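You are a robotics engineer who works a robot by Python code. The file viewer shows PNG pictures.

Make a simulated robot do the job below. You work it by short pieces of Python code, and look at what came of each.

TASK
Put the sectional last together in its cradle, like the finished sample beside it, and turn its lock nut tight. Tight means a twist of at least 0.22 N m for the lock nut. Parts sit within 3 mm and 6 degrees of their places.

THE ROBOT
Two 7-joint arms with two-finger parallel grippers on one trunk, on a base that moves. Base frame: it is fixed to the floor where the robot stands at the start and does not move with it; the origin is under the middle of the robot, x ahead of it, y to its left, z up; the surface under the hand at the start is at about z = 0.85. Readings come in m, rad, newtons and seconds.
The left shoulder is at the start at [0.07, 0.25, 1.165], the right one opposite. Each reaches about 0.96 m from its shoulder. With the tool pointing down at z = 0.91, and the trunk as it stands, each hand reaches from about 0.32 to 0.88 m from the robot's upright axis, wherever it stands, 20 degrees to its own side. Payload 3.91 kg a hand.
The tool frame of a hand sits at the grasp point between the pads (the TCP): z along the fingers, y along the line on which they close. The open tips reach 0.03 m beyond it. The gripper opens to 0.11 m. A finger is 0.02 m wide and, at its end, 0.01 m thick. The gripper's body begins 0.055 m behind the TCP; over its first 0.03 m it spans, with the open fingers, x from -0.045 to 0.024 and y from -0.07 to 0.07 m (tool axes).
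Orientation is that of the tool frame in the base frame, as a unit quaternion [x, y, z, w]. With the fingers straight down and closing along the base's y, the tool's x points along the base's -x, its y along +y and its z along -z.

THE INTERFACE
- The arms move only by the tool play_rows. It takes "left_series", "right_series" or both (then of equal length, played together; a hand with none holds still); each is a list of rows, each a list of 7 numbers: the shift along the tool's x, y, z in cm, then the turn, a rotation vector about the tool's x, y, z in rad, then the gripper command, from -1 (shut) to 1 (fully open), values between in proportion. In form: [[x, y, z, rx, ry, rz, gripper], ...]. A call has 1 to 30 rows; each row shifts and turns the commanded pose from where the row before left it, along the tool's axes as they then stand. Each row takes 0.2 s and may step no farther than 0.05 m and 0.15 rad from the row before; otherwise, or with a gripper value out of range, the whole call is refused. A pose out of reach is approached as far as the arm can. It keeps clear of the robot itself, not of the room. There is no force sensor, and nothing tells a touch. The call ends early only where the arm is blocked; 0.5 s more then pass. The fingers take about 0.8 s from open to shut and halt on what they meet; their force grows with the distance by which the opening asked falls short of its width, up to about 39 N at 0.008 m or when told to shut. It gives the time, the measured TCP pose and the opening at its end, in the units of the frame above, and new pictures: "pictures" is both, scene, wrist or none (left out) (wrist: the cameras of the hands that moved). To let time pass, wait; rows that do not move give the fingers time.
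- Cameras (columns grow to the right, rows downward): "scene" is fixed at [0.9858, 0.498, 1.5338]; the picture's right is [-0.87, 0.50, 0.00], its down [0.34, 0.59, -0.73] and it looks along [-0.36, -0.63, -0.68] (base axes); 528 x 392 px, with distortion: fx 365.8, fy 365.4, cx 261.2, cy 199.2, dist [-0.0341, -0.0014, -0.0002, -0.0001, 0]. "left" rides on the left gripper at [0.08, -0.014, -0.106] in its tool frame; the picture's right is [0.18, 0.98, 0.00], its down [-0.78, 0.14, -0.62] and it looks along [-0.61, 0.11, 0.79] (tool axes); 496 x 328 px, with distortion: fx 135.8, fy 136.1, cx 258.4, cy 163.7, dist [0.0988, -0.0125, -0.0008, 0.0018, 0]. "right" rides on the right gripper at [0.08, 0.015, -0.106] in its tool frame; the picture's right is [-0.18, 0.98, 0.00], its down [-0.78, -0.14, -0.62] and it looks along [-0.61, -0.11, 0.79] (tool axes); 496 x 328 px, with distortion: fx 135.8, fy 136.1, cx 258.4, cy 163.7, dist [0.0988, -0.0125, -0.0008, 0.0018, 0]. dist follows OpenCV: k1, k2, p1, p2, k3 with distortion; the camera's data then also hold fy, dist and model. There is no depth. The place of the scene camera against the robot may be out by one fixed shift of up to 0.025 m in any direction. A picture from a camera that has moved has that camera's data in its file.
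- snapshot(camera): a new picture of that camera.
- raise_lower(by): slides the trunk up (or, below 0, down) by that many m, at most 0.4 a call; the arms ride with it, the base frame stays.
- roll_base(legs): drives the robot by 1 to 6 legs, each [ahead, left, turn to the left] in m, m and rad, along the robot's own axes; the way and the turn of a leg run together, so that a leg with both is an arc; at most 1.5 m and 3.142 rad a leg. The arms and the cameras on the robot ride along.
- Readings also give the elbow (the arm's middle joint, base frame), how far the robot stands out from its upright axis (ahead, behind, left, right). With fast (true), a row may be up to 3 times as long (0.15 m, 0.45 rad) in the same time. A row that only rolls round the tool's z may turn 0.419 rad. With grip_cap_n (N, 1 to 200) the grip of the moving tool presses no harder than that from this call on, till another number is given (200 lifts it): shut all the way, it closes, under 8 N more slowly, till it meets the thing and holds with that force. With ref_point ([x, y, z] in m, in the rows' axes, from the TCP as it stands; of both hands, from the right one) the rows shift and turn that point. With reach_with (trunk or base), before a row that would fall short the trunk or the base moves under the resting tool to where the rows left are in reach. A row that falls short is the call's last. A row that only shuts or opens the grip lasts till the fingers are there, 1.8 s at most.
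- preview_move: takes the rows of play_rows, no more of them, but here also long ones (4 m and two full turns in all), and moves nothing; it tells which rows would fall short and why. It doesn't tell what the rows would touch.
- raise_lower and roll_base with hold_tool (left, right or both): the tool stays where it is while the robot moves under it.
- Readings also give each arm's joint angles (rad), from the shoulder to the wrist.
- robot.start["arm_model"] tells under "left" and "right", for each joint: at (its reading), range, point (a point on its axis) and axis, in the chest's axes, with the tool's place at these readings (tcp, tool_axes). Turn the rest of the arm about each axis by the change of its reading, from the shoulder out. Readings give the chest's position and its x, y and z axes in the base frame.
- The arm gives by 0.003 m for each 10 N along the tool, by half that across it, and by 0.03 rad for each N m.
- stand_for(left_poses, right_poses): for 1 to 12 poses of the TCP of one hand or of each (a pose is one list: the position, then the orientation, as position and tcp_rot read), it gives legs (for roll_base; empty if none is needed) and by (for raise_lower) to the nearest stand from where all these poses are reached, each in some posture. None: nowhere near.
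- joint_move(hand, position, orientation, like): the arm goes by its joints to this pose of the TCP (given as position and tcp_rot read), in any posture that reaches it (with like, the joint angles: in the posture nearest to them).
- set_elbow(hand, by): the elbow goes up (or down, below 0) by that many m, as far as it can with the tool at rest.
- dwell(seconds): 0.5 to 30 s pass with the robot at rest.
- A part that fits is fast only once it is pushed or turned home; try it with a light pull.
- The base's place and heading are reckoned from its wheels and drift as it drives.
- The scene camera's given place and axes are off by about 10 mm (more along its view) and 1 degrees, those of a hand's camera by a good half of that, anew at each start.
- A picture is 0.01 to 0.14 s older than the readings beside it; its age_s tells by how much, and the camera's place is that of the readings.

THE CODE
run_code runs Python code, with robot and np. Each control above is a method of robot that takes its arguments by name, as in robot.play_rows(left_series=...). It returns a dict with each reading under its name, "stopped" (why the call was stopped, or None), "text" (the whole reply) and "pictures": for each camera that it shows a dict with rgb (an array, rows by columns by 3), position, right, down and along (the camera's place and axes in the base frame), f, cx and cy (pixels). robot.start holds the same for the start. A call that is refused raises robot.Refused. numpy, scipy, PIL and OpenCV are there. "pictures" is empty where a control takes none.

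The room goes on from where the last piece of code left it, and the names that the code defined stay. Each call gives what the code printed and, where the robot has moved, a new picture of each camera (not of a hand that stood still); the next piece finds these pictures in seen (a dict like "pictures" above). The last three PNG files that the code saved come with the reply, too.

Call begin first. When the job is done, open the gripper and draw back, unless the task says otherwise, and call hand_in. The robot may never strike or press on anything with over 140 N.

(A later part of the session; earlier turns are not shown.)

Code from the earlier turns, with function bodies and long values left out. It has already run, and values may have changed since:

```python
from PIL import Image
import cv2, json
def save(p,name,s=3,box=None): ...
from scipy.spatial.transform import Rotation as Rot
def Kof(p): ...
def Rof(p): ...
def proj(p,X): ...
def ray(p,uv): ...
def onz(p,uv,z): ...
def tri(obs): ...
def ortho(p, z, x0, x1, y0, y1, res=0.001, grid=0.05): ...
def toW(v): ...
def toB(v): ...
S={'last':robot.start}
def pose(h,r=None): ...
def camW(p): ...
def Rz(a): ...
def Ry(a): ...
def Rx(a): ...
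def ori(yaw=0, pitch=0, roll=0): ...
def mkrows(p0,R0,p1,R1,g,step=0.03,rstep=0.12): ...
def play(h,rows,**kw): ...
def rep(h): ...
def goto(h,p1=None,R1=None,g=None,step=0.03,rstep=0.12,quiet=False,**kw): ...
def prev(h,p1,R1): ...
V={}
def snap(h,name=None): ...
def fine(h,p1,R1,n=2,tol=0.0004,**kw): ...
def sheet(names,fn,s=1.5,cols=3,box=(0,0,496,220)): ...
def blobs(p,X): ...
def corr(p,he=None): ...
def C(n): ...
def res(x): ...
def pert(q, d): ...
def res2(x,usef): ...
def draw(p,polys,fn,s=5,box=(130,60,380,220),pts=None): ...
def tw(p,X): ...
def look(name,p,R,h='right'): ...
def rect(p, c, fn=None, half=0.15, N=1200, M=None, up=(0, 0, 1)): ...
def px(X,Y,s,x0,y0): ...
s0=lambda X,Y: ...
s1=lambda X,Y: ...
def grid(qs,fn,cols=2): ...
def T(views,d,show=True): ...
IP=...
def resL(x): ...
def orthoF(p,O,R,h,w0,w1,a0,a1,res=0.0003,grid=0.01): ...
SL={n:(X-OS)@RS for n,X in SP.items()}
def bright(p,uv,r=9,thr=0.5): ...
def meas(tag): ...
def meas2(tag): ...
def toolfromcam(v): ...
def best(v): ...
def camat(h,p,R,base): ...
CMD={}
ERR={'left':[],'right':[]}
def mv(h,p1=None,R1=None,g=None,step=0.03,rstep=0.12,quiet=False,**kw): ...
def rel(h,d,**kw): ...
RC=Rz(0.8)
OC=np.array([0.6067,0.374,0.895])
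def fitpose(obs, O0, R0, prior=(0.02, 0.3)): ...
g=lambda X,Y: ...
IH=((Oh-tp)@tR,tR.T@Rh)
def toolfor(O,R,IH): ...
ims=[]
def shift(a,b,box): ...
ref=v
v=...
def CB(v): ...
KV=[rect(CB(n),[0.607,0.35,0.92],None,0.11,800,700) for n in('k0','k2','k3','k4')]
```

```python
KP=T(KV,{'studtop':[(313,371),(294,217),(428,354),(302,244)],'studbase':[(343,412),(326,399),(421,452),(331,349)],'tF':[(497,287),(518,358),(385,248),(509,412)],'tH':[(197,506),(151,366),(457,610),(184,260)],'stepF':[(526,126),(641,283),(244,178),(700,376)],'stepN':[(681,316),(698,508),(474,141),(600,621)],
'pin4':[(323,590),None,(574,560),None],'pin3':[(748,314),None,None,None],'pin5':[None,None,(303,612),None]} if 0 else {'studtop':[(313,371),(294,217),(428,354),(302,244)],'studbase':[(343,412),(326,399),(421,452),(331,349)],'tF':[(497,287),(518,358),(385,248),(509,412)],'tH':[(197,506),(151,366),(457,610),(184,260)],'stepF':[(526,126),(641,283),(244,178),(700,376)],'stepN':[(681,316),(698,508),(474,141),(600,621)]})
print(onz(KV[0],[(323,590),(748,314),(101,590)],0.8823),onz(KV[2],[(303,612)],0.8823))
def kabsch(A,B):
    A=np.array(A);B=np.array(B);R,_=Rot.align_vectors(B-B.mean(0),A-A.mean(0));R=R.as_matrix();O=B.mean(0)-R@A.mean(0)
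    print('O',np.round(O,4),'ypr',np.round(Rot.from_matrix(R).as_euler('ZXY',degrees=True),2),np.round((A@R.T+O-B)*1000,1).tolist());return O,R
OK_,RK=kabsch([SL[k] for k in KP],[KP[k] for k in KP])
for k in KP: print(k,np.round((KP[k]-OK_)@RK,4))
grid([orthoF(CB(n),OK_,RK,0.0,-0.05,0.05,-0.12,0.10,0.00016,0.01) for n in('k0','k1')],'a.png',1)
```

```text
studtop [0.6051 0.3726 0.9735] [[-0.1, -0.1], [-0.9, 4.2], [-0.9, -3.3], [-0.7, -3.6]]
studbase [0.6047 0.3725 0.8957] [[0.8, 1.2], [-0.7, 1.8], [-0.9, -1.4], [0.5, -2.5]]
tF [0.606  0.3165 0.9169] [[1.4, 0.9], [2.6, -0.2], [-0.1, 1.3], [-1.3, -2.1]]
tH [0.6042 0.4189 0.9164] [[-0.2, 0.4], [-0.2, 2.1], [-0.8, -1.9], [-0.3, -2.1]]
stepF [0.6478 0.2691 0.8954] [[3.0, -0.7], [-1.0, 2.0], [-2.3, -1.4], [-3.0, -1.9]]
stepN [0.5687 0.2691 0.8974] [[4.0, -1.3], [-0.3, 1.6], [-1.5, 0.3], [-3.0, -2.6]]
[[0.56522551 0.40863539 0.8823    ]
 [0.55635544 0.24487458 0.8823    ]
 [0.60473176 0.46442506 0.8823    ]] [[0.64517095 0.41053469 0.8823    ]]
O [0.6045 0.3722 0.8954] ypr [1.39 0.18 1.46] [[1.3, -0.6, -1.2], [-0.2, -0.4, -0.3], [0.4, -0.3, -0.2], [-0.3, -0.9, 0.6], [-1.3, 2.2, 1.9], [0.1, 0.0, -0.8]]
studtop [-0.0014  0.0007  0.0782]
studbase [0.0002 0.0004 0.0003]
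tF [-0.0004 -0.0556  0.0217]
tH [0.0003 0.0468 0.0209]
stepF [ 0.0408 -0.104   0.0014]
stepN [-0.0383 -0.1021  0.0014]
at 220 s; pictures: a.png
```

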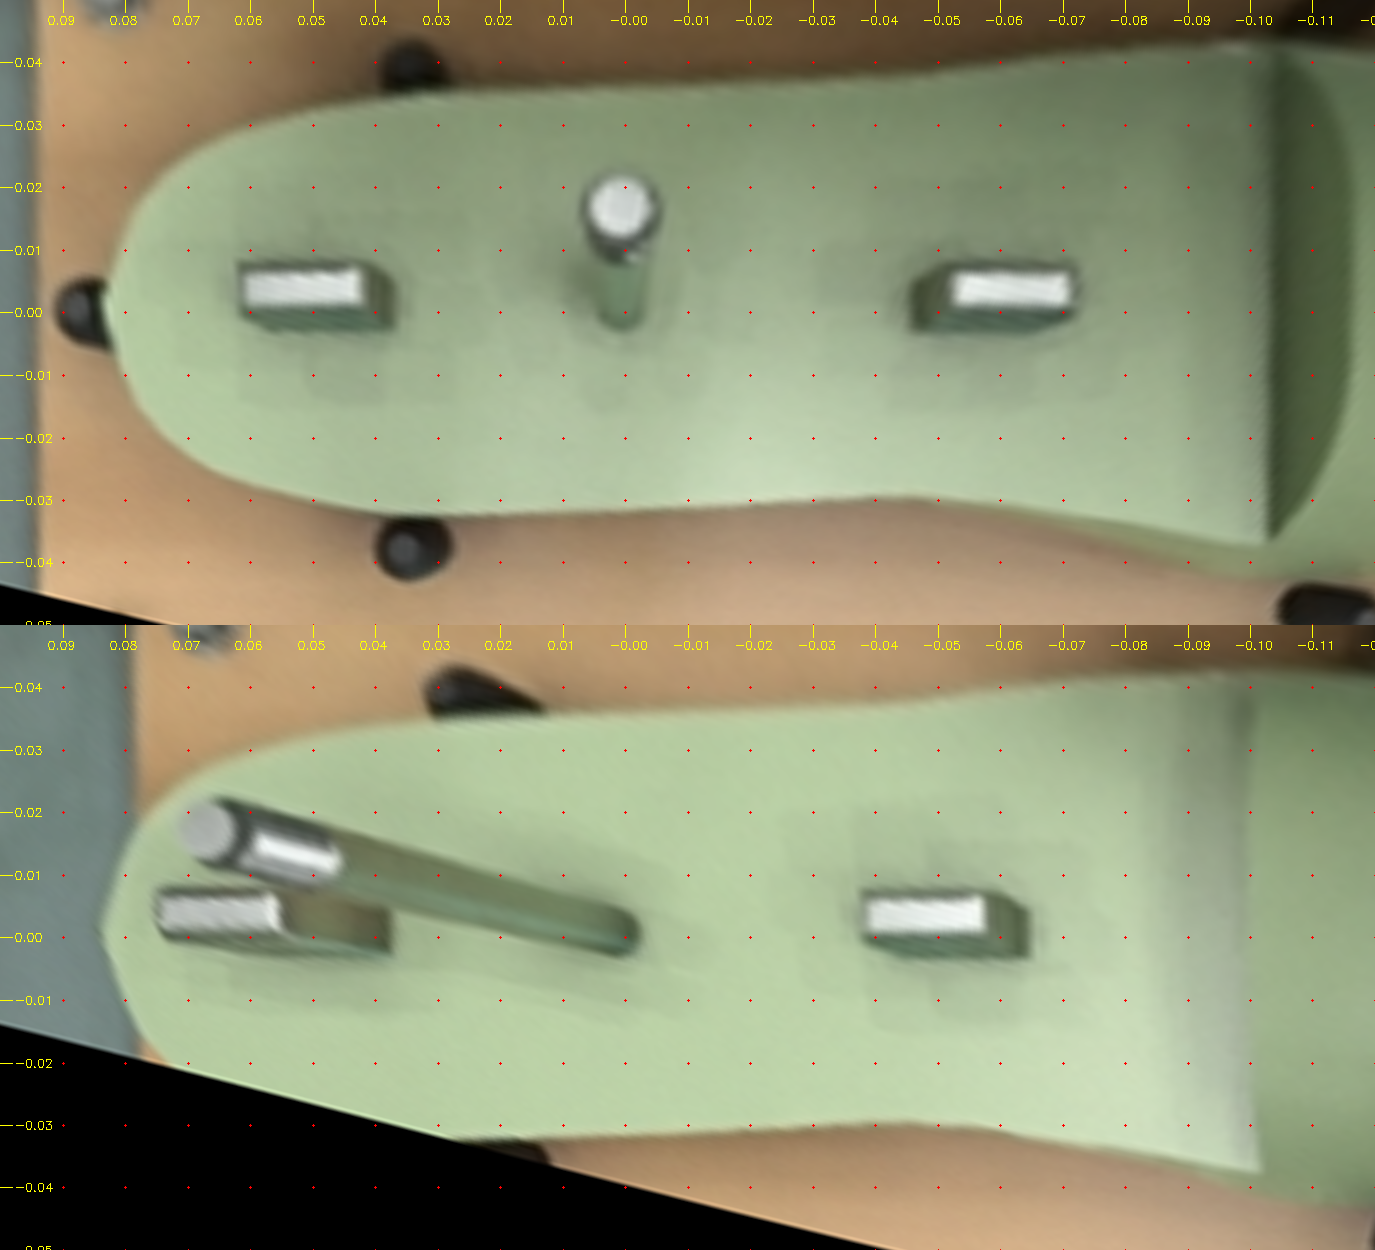

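```python
OK_=np.array([0.6050,0.3725,0.8955]);RK=Rz(1.0)
mv('right',[0.70,0.15,1.03],ori(13))
# instep frame = sole frame as it would be with this block in place
RI=Rz(13.3+90); rb=(IP['br+']+IP['br-'])/2; OI=np.r_[rb[:2],0.851]-RI@[0.0027,-0.0175,0]
for k in IP: print(k,np.round((IP[k]-OI)@RI,4))
RTi=np.c_[RI[:,1],RI[:,0],-RI[:,2]]
pi_=OI+RI@[0.0035,-0.044,0.036]
V['ia']=mv('right',pi_+[0,0,0.11],RTi)
V['ib']=mv('right',pi_+[0,0,0.06],RTi,step=0.015)
V['ic']=mv('right',pi_+[0,0,0.025],RTi,step=0.012)
IV2=[rect(CB(n),OI+RI@[0,-0.035,0.03],None,0.055,700,700) for n in('ia','ib','ic')]
grid([draw(q,[],None,1,(0,0,700,700),pts=np.array(list(IP.values()))) for q in IV2],'a.png',3)
```

```text
right cmd [0.7  0.15 1.03] err mm [ 1.1 -0.5  1.1] mrad [-4.1  2.8  3.6] open 0.1098 q7 -2.224
tr+ [ 0.0138 -0.0255  0.0652]
tr- [-0.0116 -0.0257  0.0651]
br+ [ 0.0362 -0.0174  0.0022]
br- [-0.0308 -0.0176  0.0035]
bf+ [ 0.042  -0.1038 -0.0002]
bf- [-0.0355 -0.1018  0.0046]
right cmd [0.7612 0.0041 0.997 ] err mm [ 1.3 -0.3 -1.1] mrad [-3.8  3.9  0.2] open 0.1098 q7 -2.615
right cmd [0.7612 0.0041 0.947 ] err mm [1.2 1.7 0.1] mrad [-4.5  3.7  0.5] open 0.1098 q7 -2.62
right cmd [0.7612 0.0041 0.912 ] err mm [ 1.9 -0.3 -0.3] mrad [-3.5  4.9 -1.4] open 0.1098 q7 -2.628
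at 226 s; pictures: scene, right
```

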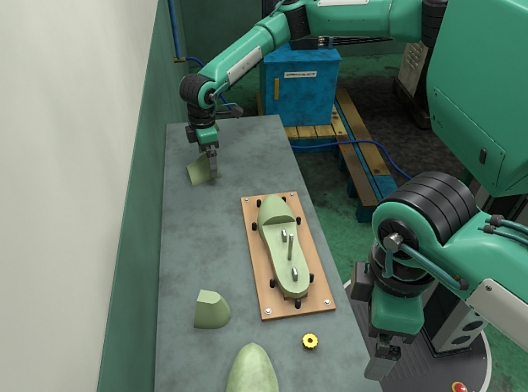

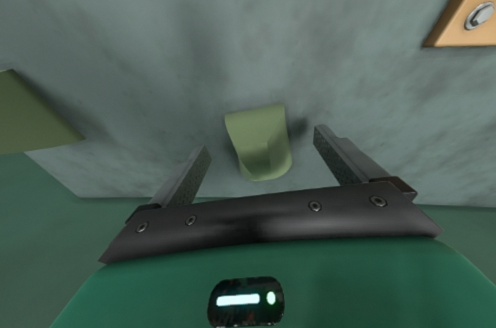

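View /workdir/runs/start0/a.png

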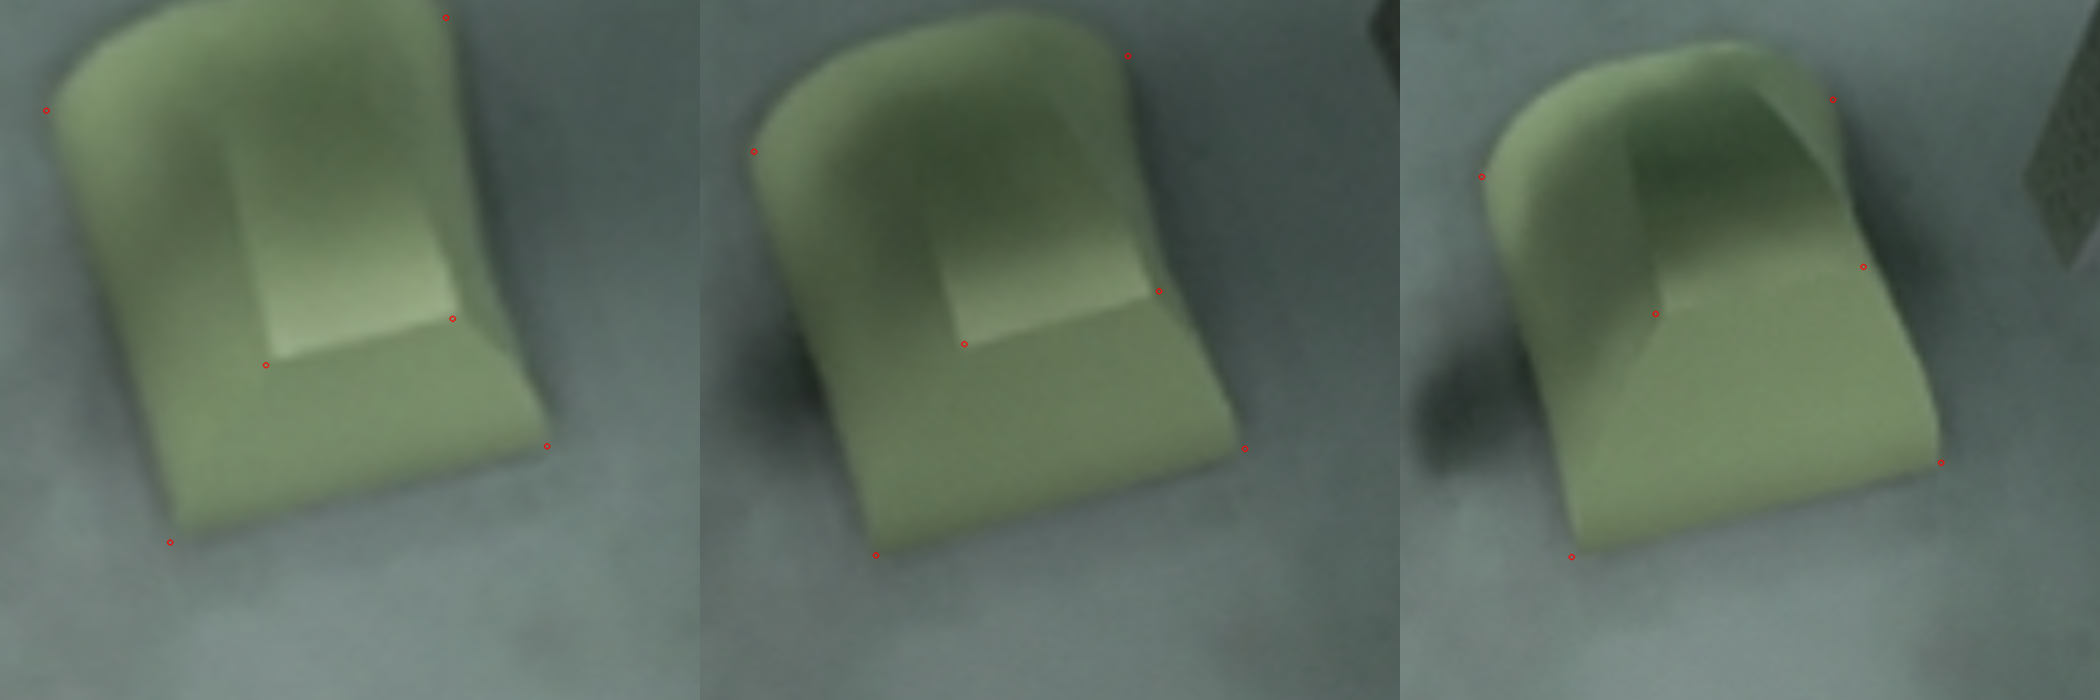

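```python
V['id']=mv('right',pi_+[0,0,0.0005],RTi,step=0.008)
r=play('right',[[0,0,0,0,0,0,0.45]]);print(r['right_opening'])
r=play('right',[[0,0,0,0,0,0,-1]],grip_cap_n=10);print(r['right_opening'])
V['ie']=mv('right')
r=play('right',[[0,0,0,0,0,0,-1]]*3,grip_cap_n=200);print(r['right_opening'])
V['if']=mv('right')
V['ig']=rel('right',[0,0,0.015],step=0.005)
S['last']=robot.dwell(seconds=2);V['ih']=snap('right');print(S['last']['right_opening'])
grid([draw(V[n],[],None,6,(200,95,325,215)) for n in('id','ie','if','ih')],'a.png',2)
```

```text
right cmd [0.7612 0.0041 0.8875] err mm [ 1.8 -0.4 -0. ] mrad [-3.5  2.5  0.8] open 0.1098 q7 -2.635
0.0797
0.0686
right cmd [0.7612 0.0041 0.8875] err mm [ 1.2 -0.5 -0.3] mrad [1.5 3.6 2.8] open 0.0686 q7 -2.642
0.0677
right cmd [0.7612 0.0041 0.8875] err mm [ 1.2 -0.4 -0.2] mrad [1.4 5.5 2.6] open 0.0677 q7 -2.642
right cmd [0.7612 0.0041 0.9025] err mm [1.  0.5 1.3] mrad [0.8 4.2 2.3] open 0.0678 q7 -2.634
0.0678
at 234 s; pictures: scene, right, a.png
```

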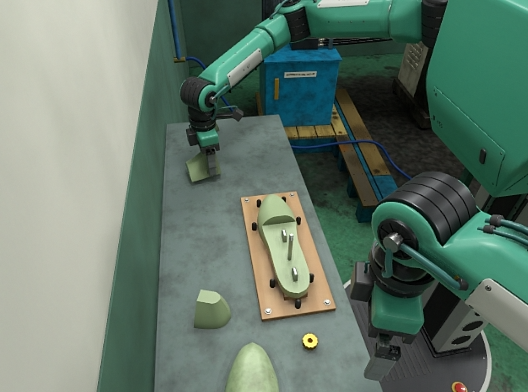

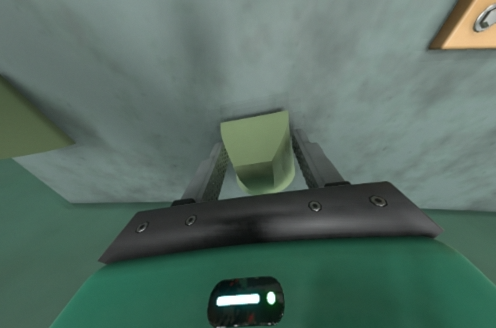

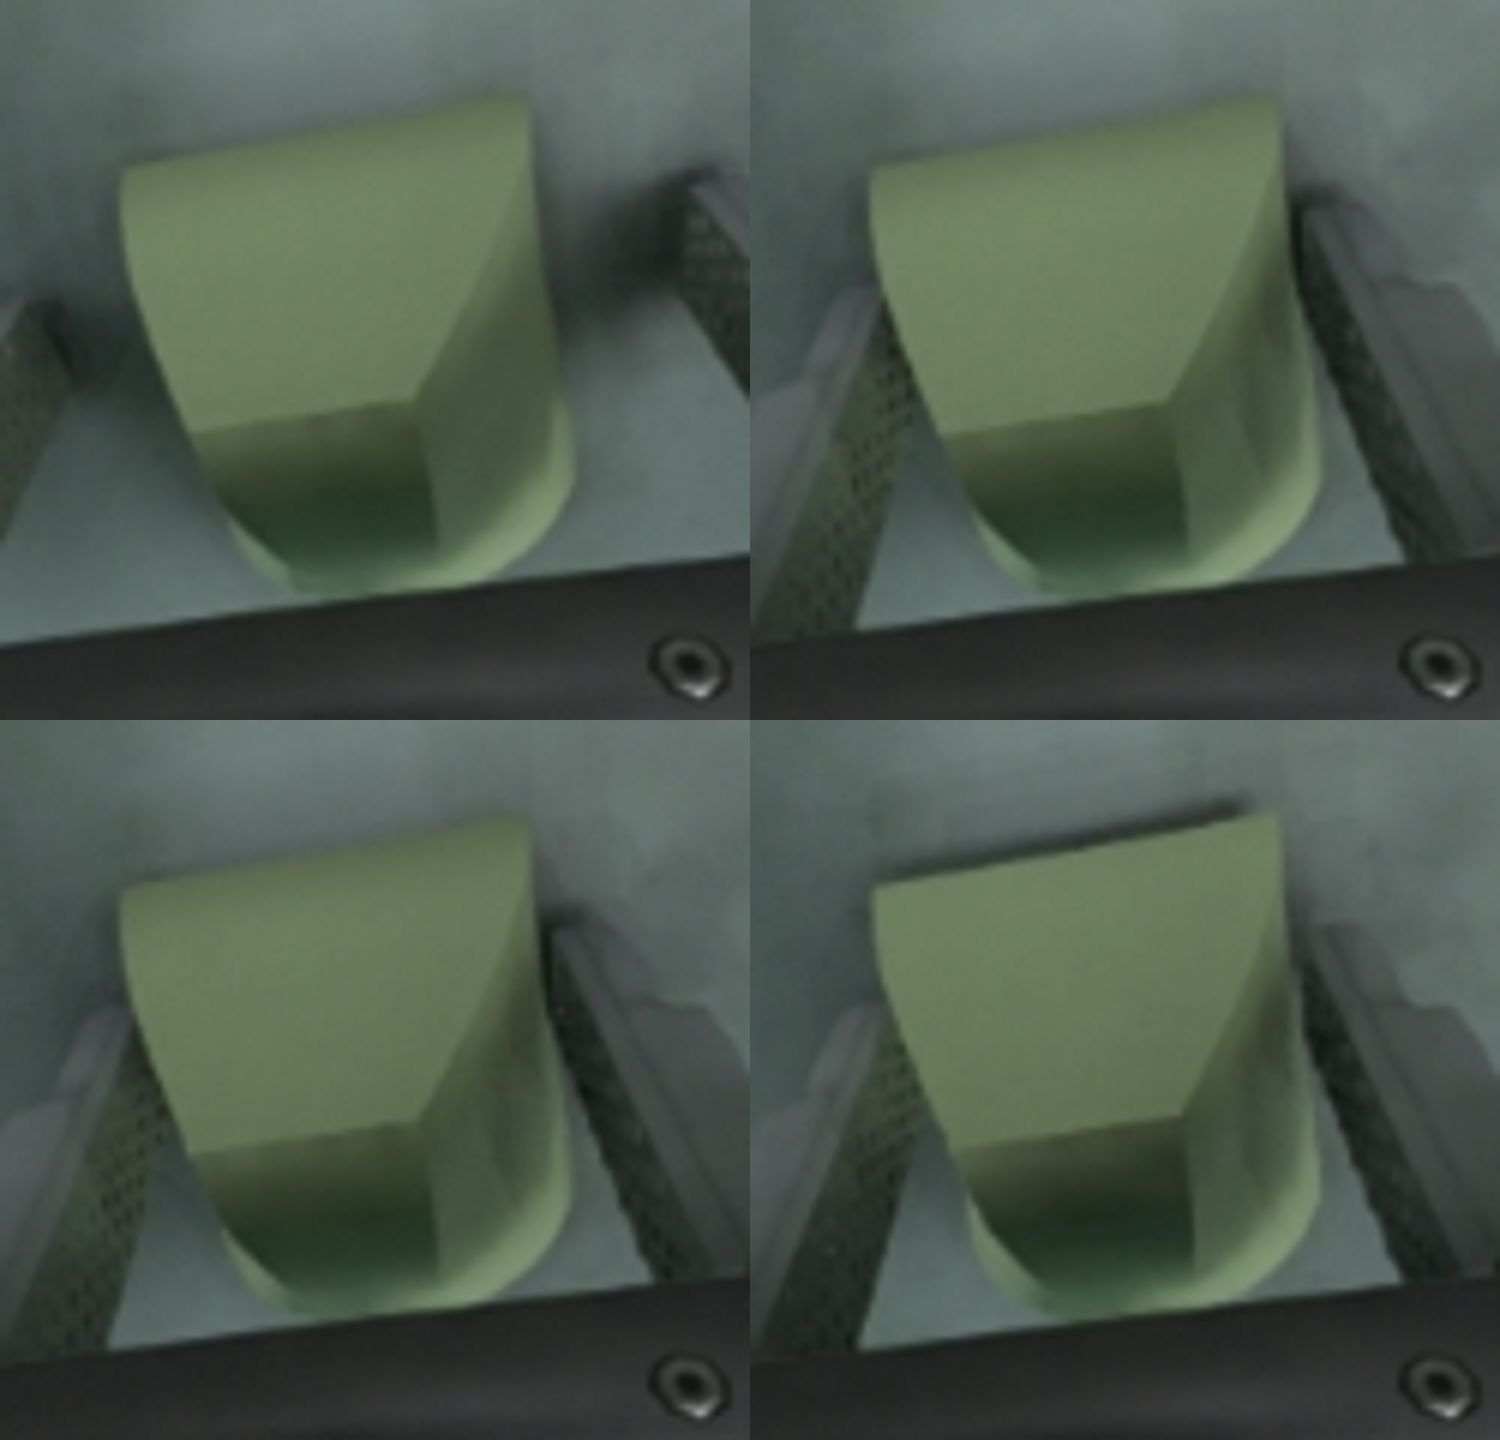

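```python
rel('right',[0,0,0.10],step=0.015)
V['ii']=mv('right',[0.70,0.16,1.03],ori(-89),step=0.015,rstep=0.1)
for n in('ig','ii'): print(n,[shift(V['ih'],V[n],b) for b in((224,112,290,132),(232,153,280,175))])
V['lw']=mv('left',[0.62,0.40,1.06],ori(-70,25))
print(S['last']['text'][:400])
grid([draw(V['ii'],[],None,6,(200,95,325,215)),rect(CB('lw'),[0.70,0.16,1.02],None,0.1,750,720)],'a.png')
```

```text
right cmd [0.7612 0.0041 1.0025] err mm [-0.4  0.3  1.1] mrad [1.  4.7 3. ] open 0.0678 q7 -2.615
right cmd [0.7  0.16 1.03] err mm [1.1 0.1 0.5] mrad [-0.   6.   5.4] open 0.0678 q7 -0.435
ig [array([-0.04, -0.01], dtype=float32), array([ 0.03, -0.01], dtype=float32)]
ii [array([nan, nan]), array([ 2.79, -0.68], dtype=float32)]
left cmd [0.62 0.4  1.06] err mm [-0.5 -1.  -1.1] mrad [-2.3 -4.9  5.2] open 0.1101 q7 0.12
clock: 243.1
left_position: [0.7218, 0.1434, 1.0583]
left_tcp_rot: [0.699, 0.681, -0.156, 0.153]
left_opening: 0.1101
left_joint angles: [1.367, 0.794, -1.431, 2.155, 1.391, -1.204, 0.12]
left_elbow: [0.7493, 0.5953, 1.2102]
right_position: [0.7097, -0.1093, 1.0306]
right_tcp_rot: [0.821, 0.571, -0.002, -0.002]
right_opening: 0.0678
right_joint angles: [1.414, 0.665, -1.477, 1.813, -1.691, 1.597,
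at 243 s; pictures: scene, right, left, a.png
```

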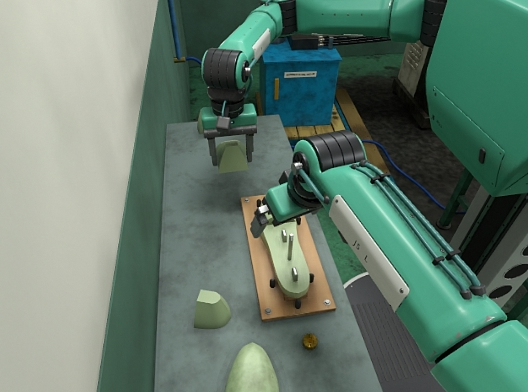

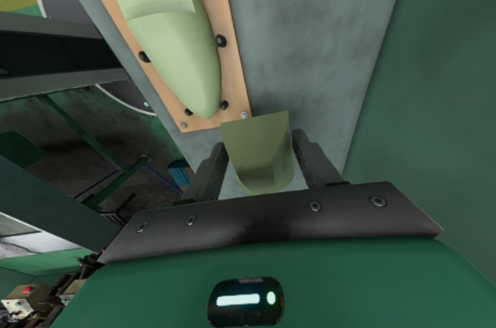

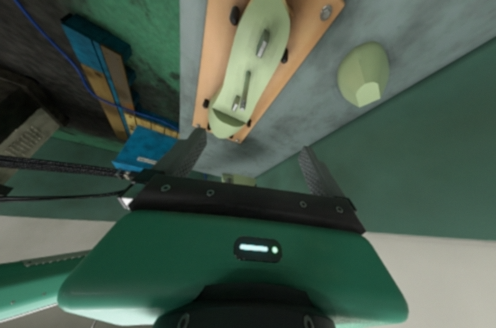

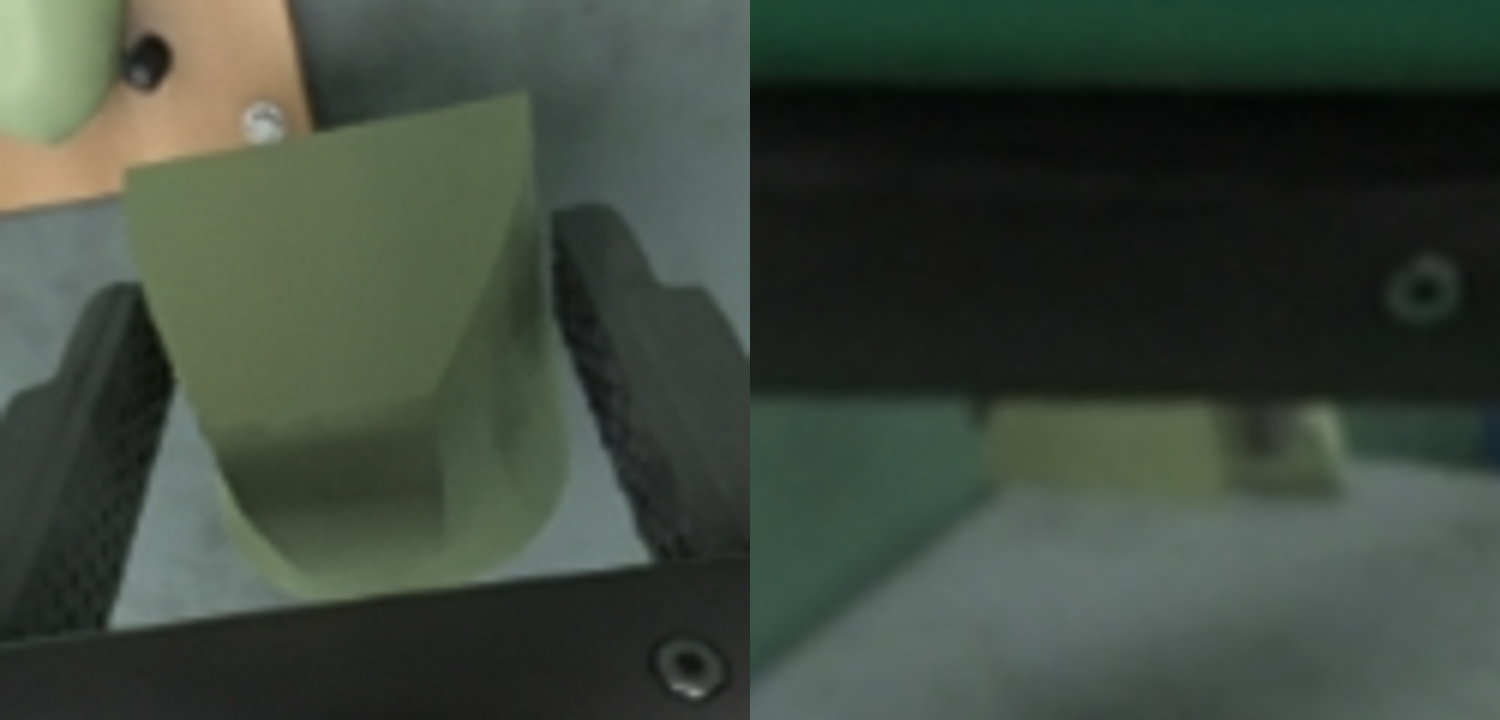

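```python
mv('left',[0.58,0.60,1.06],ori(-60,10))
CT=camat('right',np.zeros(3),np.eye(3),V['id'])     # camera in tool frame
g6=lambda X,Y:np.array(px(X,Y,6,200,95))
q=CB('id');tp,tR=q['tp'],q['tR']
b1,b2=onz(q,[g6(122,172),g6(529,91)],0.851); t1,t2=onz(q,[g6(192,435),g6(413,398)],0.916); f1=onz(q,[g6(576,478)],0.851)[0]
print([np.round((x-OI)@RI,4) for x in(b1,b2,t1,t2,f1)])
wd=(b2-b1)/np.linalg.norm(b2-b1);RI2=np.c_[wd,np.cross([0,0,1],wd),[0,0,1]];OI2=(b1+b2)/2-RI2@[0.0027,-0.0175,0]
IL=[(x-OI2)@RI2 for x in(b1,b2,t1,t2,f1)];print(np.round(IL,4),np.degrees(np.arctan2(wd[1],wd[0])))
IH0=((OI2-tp)@tR,tR.T@RI2)
Oi,Ri=fitpose([(CT,l,g6(*u),s_) for l,u,s_ in zip(IL,[(123,169),(530,90),(206,430),(433,393),(571,472)],[.2,.2,.25,.2,.6])],*IH0,prior=(0.001,0.03))
print('change in part frame: mm',np.round((Oi-IH0[0])@IH0[1]*1000,2),'deg',np.round(np.degrees(Rot.from_matrix(IH0[1].T@Ri).as_rotvec()),2))
IHi=(Oi,Ri)
print(np.round(np.mean(ERR['right'][-14:],0)*1000,1))
```

```text
left cmd [0.58 0.6  1.06] err mm [-0.2  1.4 -1.7] mrad [-2.6  0.5  0.3] open 0.1101 q7 -0.07
[array([-0.0315, -0.0191,  0.    ]), array([ 0.0357, -0.0183,  0.    ]), array([-0.0117, -0.026 ,  0.065 ]), array([ 0.0126, -0.0254,  0.065 ]), array([ 0.0423, -0.1028,  0.    ])]
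[[-0.0309 -0.0175  0.    ]
 [ 0.0363 -0.0175  0.    ]
 [-0.0112 -0.0246  0.065 ]
 [ 0.0131 -0.0243  0.065 ]
 [ 0.0419 -0.102   0.    ]] 103.98535049717441
O [ 0.0446 -0.0026  0.0366] yaw,pitch,roll [-8.9840e+01  1.6000e-01 -1.7871e+02] res [-0.8  0.   0.7 -0.1  1.6  0.5 -1.3 -0.5  0.1  1.1]
change in part frame: mm [ 0.69  0.29 -0.02] deg [ 0.03  1.45 -0.8 ]
[ 0.6  0.   0.2 -1.3  3.4  2. ]
at 245 s; pictures: scene, left
```

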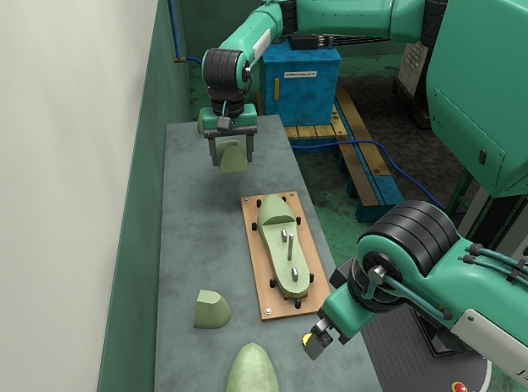

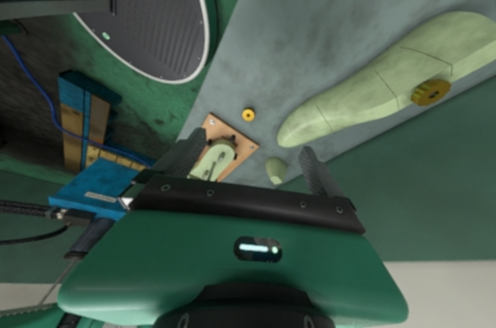

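```python
p1,R1=toolfor(OK_+[0,0,0.095],RK,IHi);mv('right',p1,R1,step=0.015)
p1,R1=toolfor(OK_+[0,0,0.05],RK,IHi);V['j0']=mv('right',p1,R1,step=0.01)
p1,R1=toolfor(OK_+[0,0,0.03],RK,IHi);V['j1']=mv('right',p1,R1,step=0.007)
def box3(c,hw,hl,h): return np.array([[c[0]+sx*hw,c[1]+sy*hl,h] for sx,sy in((-1,-1),(1,-1),(1,1),(-1,1),(-1,-1))])
def circ(r,h,c=(0,0)): t=np.linspace(0,2*np.pi,30);return np.c_[c[0]+r*np.cos(t),c[1]+r*np.sin(t),np.full(30,h)]
edgeF=np.array([[.0345,.04,0],[.0355,.02,0],[.0358,0,0],[.0364,-.0175,0],[.0374,-.04,0],[.04,-.07,0],[.0415,-.1,0]])
edgeN=np.array([[-.0325,.04,0],[-.0328,.02,0],[-.0318,0,0],[-.031,-.0175,0],[-.0302,-.04,0],[-.033,-.07,0],[-.038,-.1,0]])
SM=[edgeF,edgeN,circ(0.004,0),circ(0.003,0.0778),box3((0,0.0465),0.0025,0.009,0.0212),box3((0,-0.056),0.0025,0.009,0.0212)]
def ov(v,O,R,extra=[],s=4.5,box=(170,0,345,215)):
    q=CB(v) if 'tp' in v and not v.get('fixed') else v
    return draw(q,[O+m@R.T for m in SM]+[q['tp']+e@q['tR'].T for e in extra],None,s,box)
blk=[(Oi+np.array(IL)[[0,1,3,2,0]]@Ri.T)]
grid([ov(V[n],OK_,RK,blk) for n in('j0','j1')],'a.png')
```

```text
right cmd [0.6077 0.3278 1.0271] err mm [-0.8 -0.9 -0.7] mrad [-0.9  2.3  0.3] open 0.0678 q7 -0.003
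right cmd [0.6077 0.3278 0.9821] err mm [-2.3 -1.1 -1.8] mrad [ 0.9  4.8 -0.3] open 0.0678 q7 -0.014
right cmd [0.6077 0.3278 0.9621] err mm [-2.7 -0.3 -1.3] mrad [-0.5  3.9  0.8] open 0.0678 q7 -0.021
at 251 s; pictures: scene, right, a.png
```

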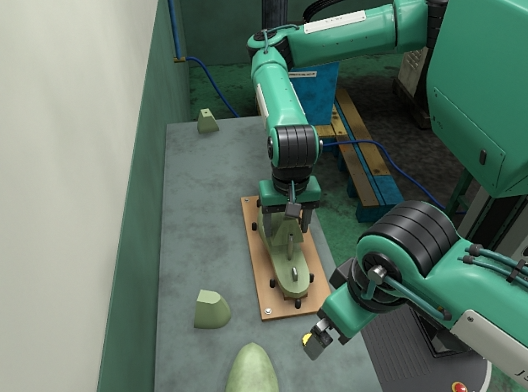

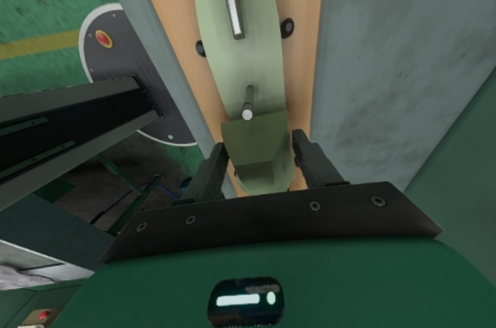

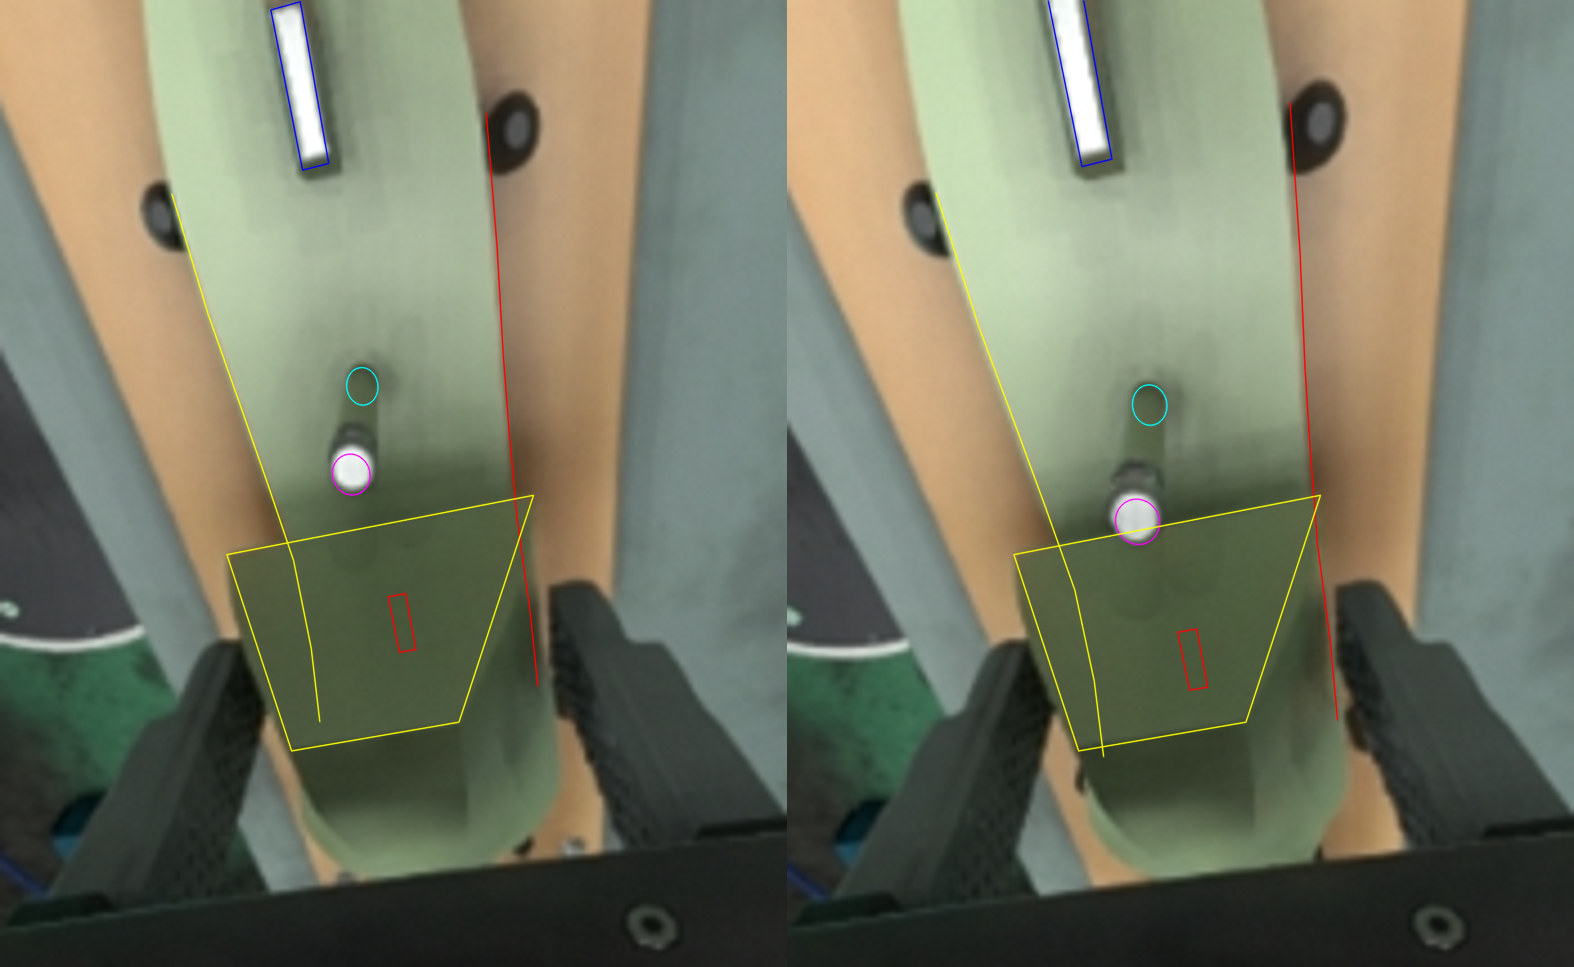

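```python
def studfix(v,r=9):
    q=CB(v);X=OK_+RK@[0,0,0.0778]
    uv=bright(q,proj(q,X)[0],r);d=onz(q,[uv],X[2])[0]-X
    return d,uv
def partrel(v,IHp,use=True):
    tp,tR=best(v)
    d=studfix(v)[0] if use else np.zeros(3)
    if np.linalg.norm(d)>0.003: print('stud fix rejected',d);d=np.zeros(3)
    O=tp-d+tR@IHp[0];R=tR@IHp[1]
    e=(O-OK_)@RK;r=Rot.from_matrix(RK.T@R).as_rotvec()
    return e,r,d
def show(v,IHp,c=(0,0,0),use=True):
    e,r,d=partrel(v,IHp,use);c=np.array(c,float);ec=e+np.cross(r,c)
    print('   part at (w,a,k) mm',np.round(ec*1000,1),'rot deg',np.round(np.degrees(r),2),'studfix',np.round(d[:2]*1000,1));return ec,r
def servo(IHp,k,c=(0,0,0),n=3,tol=0.0004,use=True,v=None,off=(0,0)):
    v=v or snap('right')
    for i in range(n+1):
        ec,r=show(v,IHp,c,use);d=ec-[off[0],off[1],k]
        if i==n or(np.abs(d[:2]).max()<tol and abs(d[2])<0.001 and np.abs(r).max()<0.006): break
        p0,R0=CMD['right'];dR=Rot.from_rotvec(-RK@r*0.8).as_matrix()
        piv=p0+R0@(IHp[0]+IHp[1]@np.array(c,float))
        v=mv('right',piv+dR@(p0-piv)-RK@d*0.9,dR@R0,step=0.004,quiet=True)
    return v
cF=(0,-0.056,0)
v=servo(IHi,0.027,cF,4)
Image.fromarray(ov(v,OK_,RK,blk)).save('a.png')
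```

```text
part at (w,a,k) mm [-2.7 -1.1 28.7] rot deg [-0.02  0.23  0.05] studfix [-0.1  0.8]
   part at (w,a,k) mm [ 0.3  0.2 29.1] rot deg [-0.01  0.29  0.01] studfix [-0.1  0. ]
   part at (w,a,k) mm [ 0.2 -0.2 26.7] rot deg [-0.07 -0.14  0.05] studfix [-0.1 -0. ]
at 251 s; pictures: scene, a.png
```

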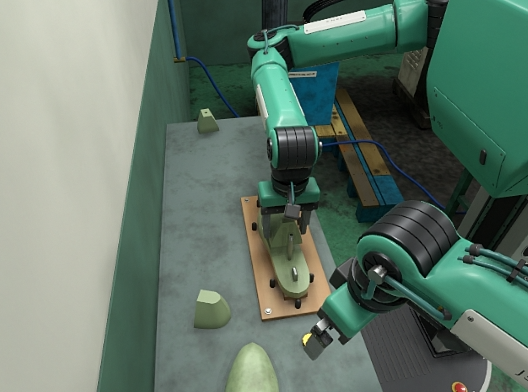

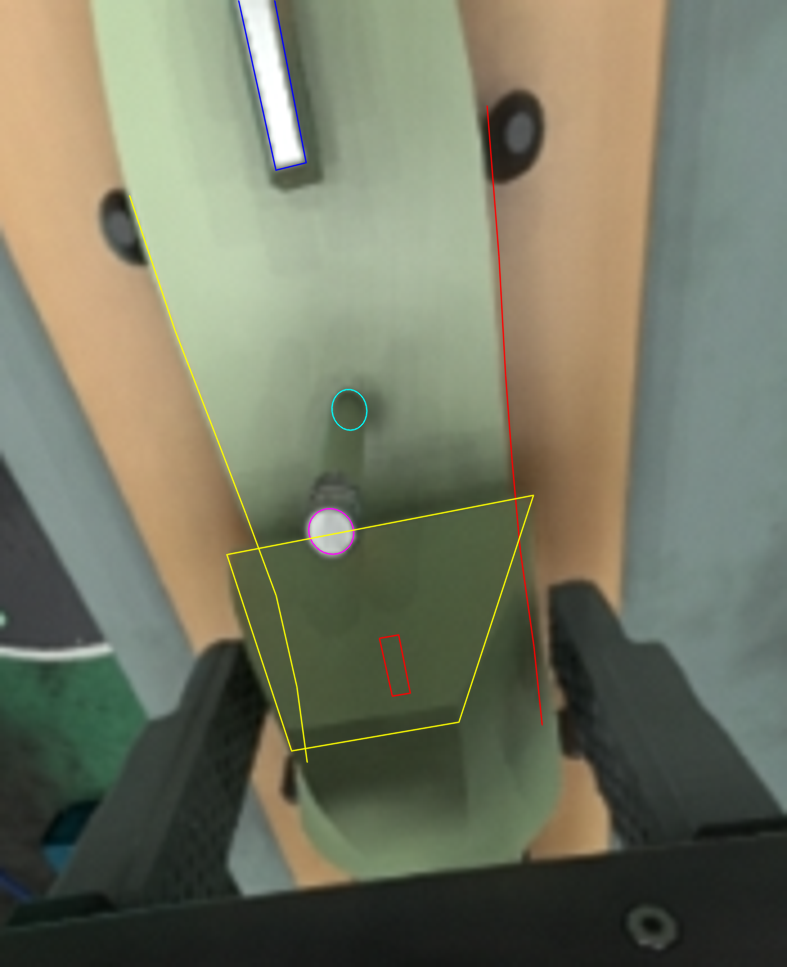

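```python
def enh(v,box=(210,100,305,205),s=6,lo=None):
    im=np.array(Image.fromarray(v['rgb']).crop(box).resize(((box[2]-box[0])*s,(box[3]-box[1])*s),Image.BICUBIC)).astype(float)
    a,b=np.percentile(im[:,:,1],[2,75]) if lo is None else lo
    return np.clip((im-a*0.6)/(b-a*0.6)*230,0,255).astype(np.uint8)
grid([enh(V['ih']),enh(V['ii']),enh(V['j0']),enh(v)],'a.png',2)
```

```text
at 251 s; pictures: a.png
```

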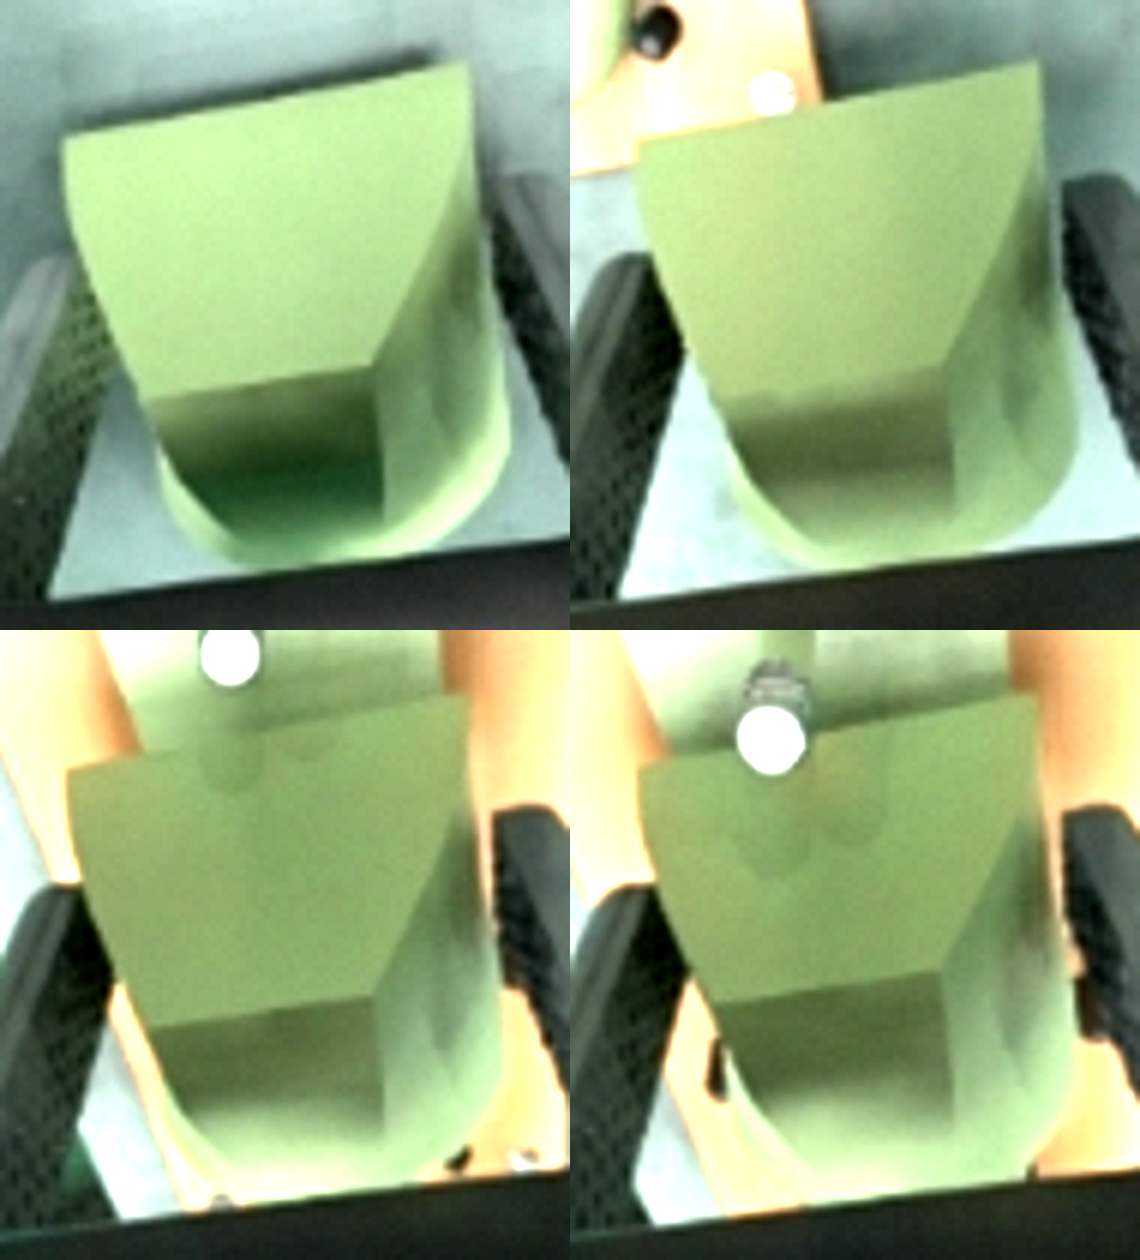

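```python
v=rel('right',[0,0,0.007],step=0.004);V['j2']=v
grid([enh(v,s=8)],'a.png',1)
q1=rect(CB('k3'),OK_+RK@[0,-0.103,0.012],None,0.05,600,500);q2=rect(CB('k2'),OK_+RK@[0,-0.103,0.012],None,0.05,600,500);q3=rect(CB('k1'),OK_+RK@[0,-0.103,0.012],None,0.05,600,500);q4=rect(CB('k0'),OK_+RK@[0,-0.103,0.012],None,0.05,600,500)
t=np.linspace(-1,1,21)
L=[OK_+np.c_[0.0015+0.0395*t,np.full(21,-0.1035),h*np.sqrt(1-t**2)]@RK.T for h in(0,0.025,0.030)]
grid([draw(q,L,None,1,(0,0,600,500)) for q in(q1,q2,q3,q4)],'b.png')
```

```text
right cmd [0.6097 0.3287 0.9656] err mm [-1.1  0.4 -0.3] mrad [-0.1  5.   0.6] open 0.0673 q7 -0.023
at 252 s; pictures: scene, right, a.png, b.png
```

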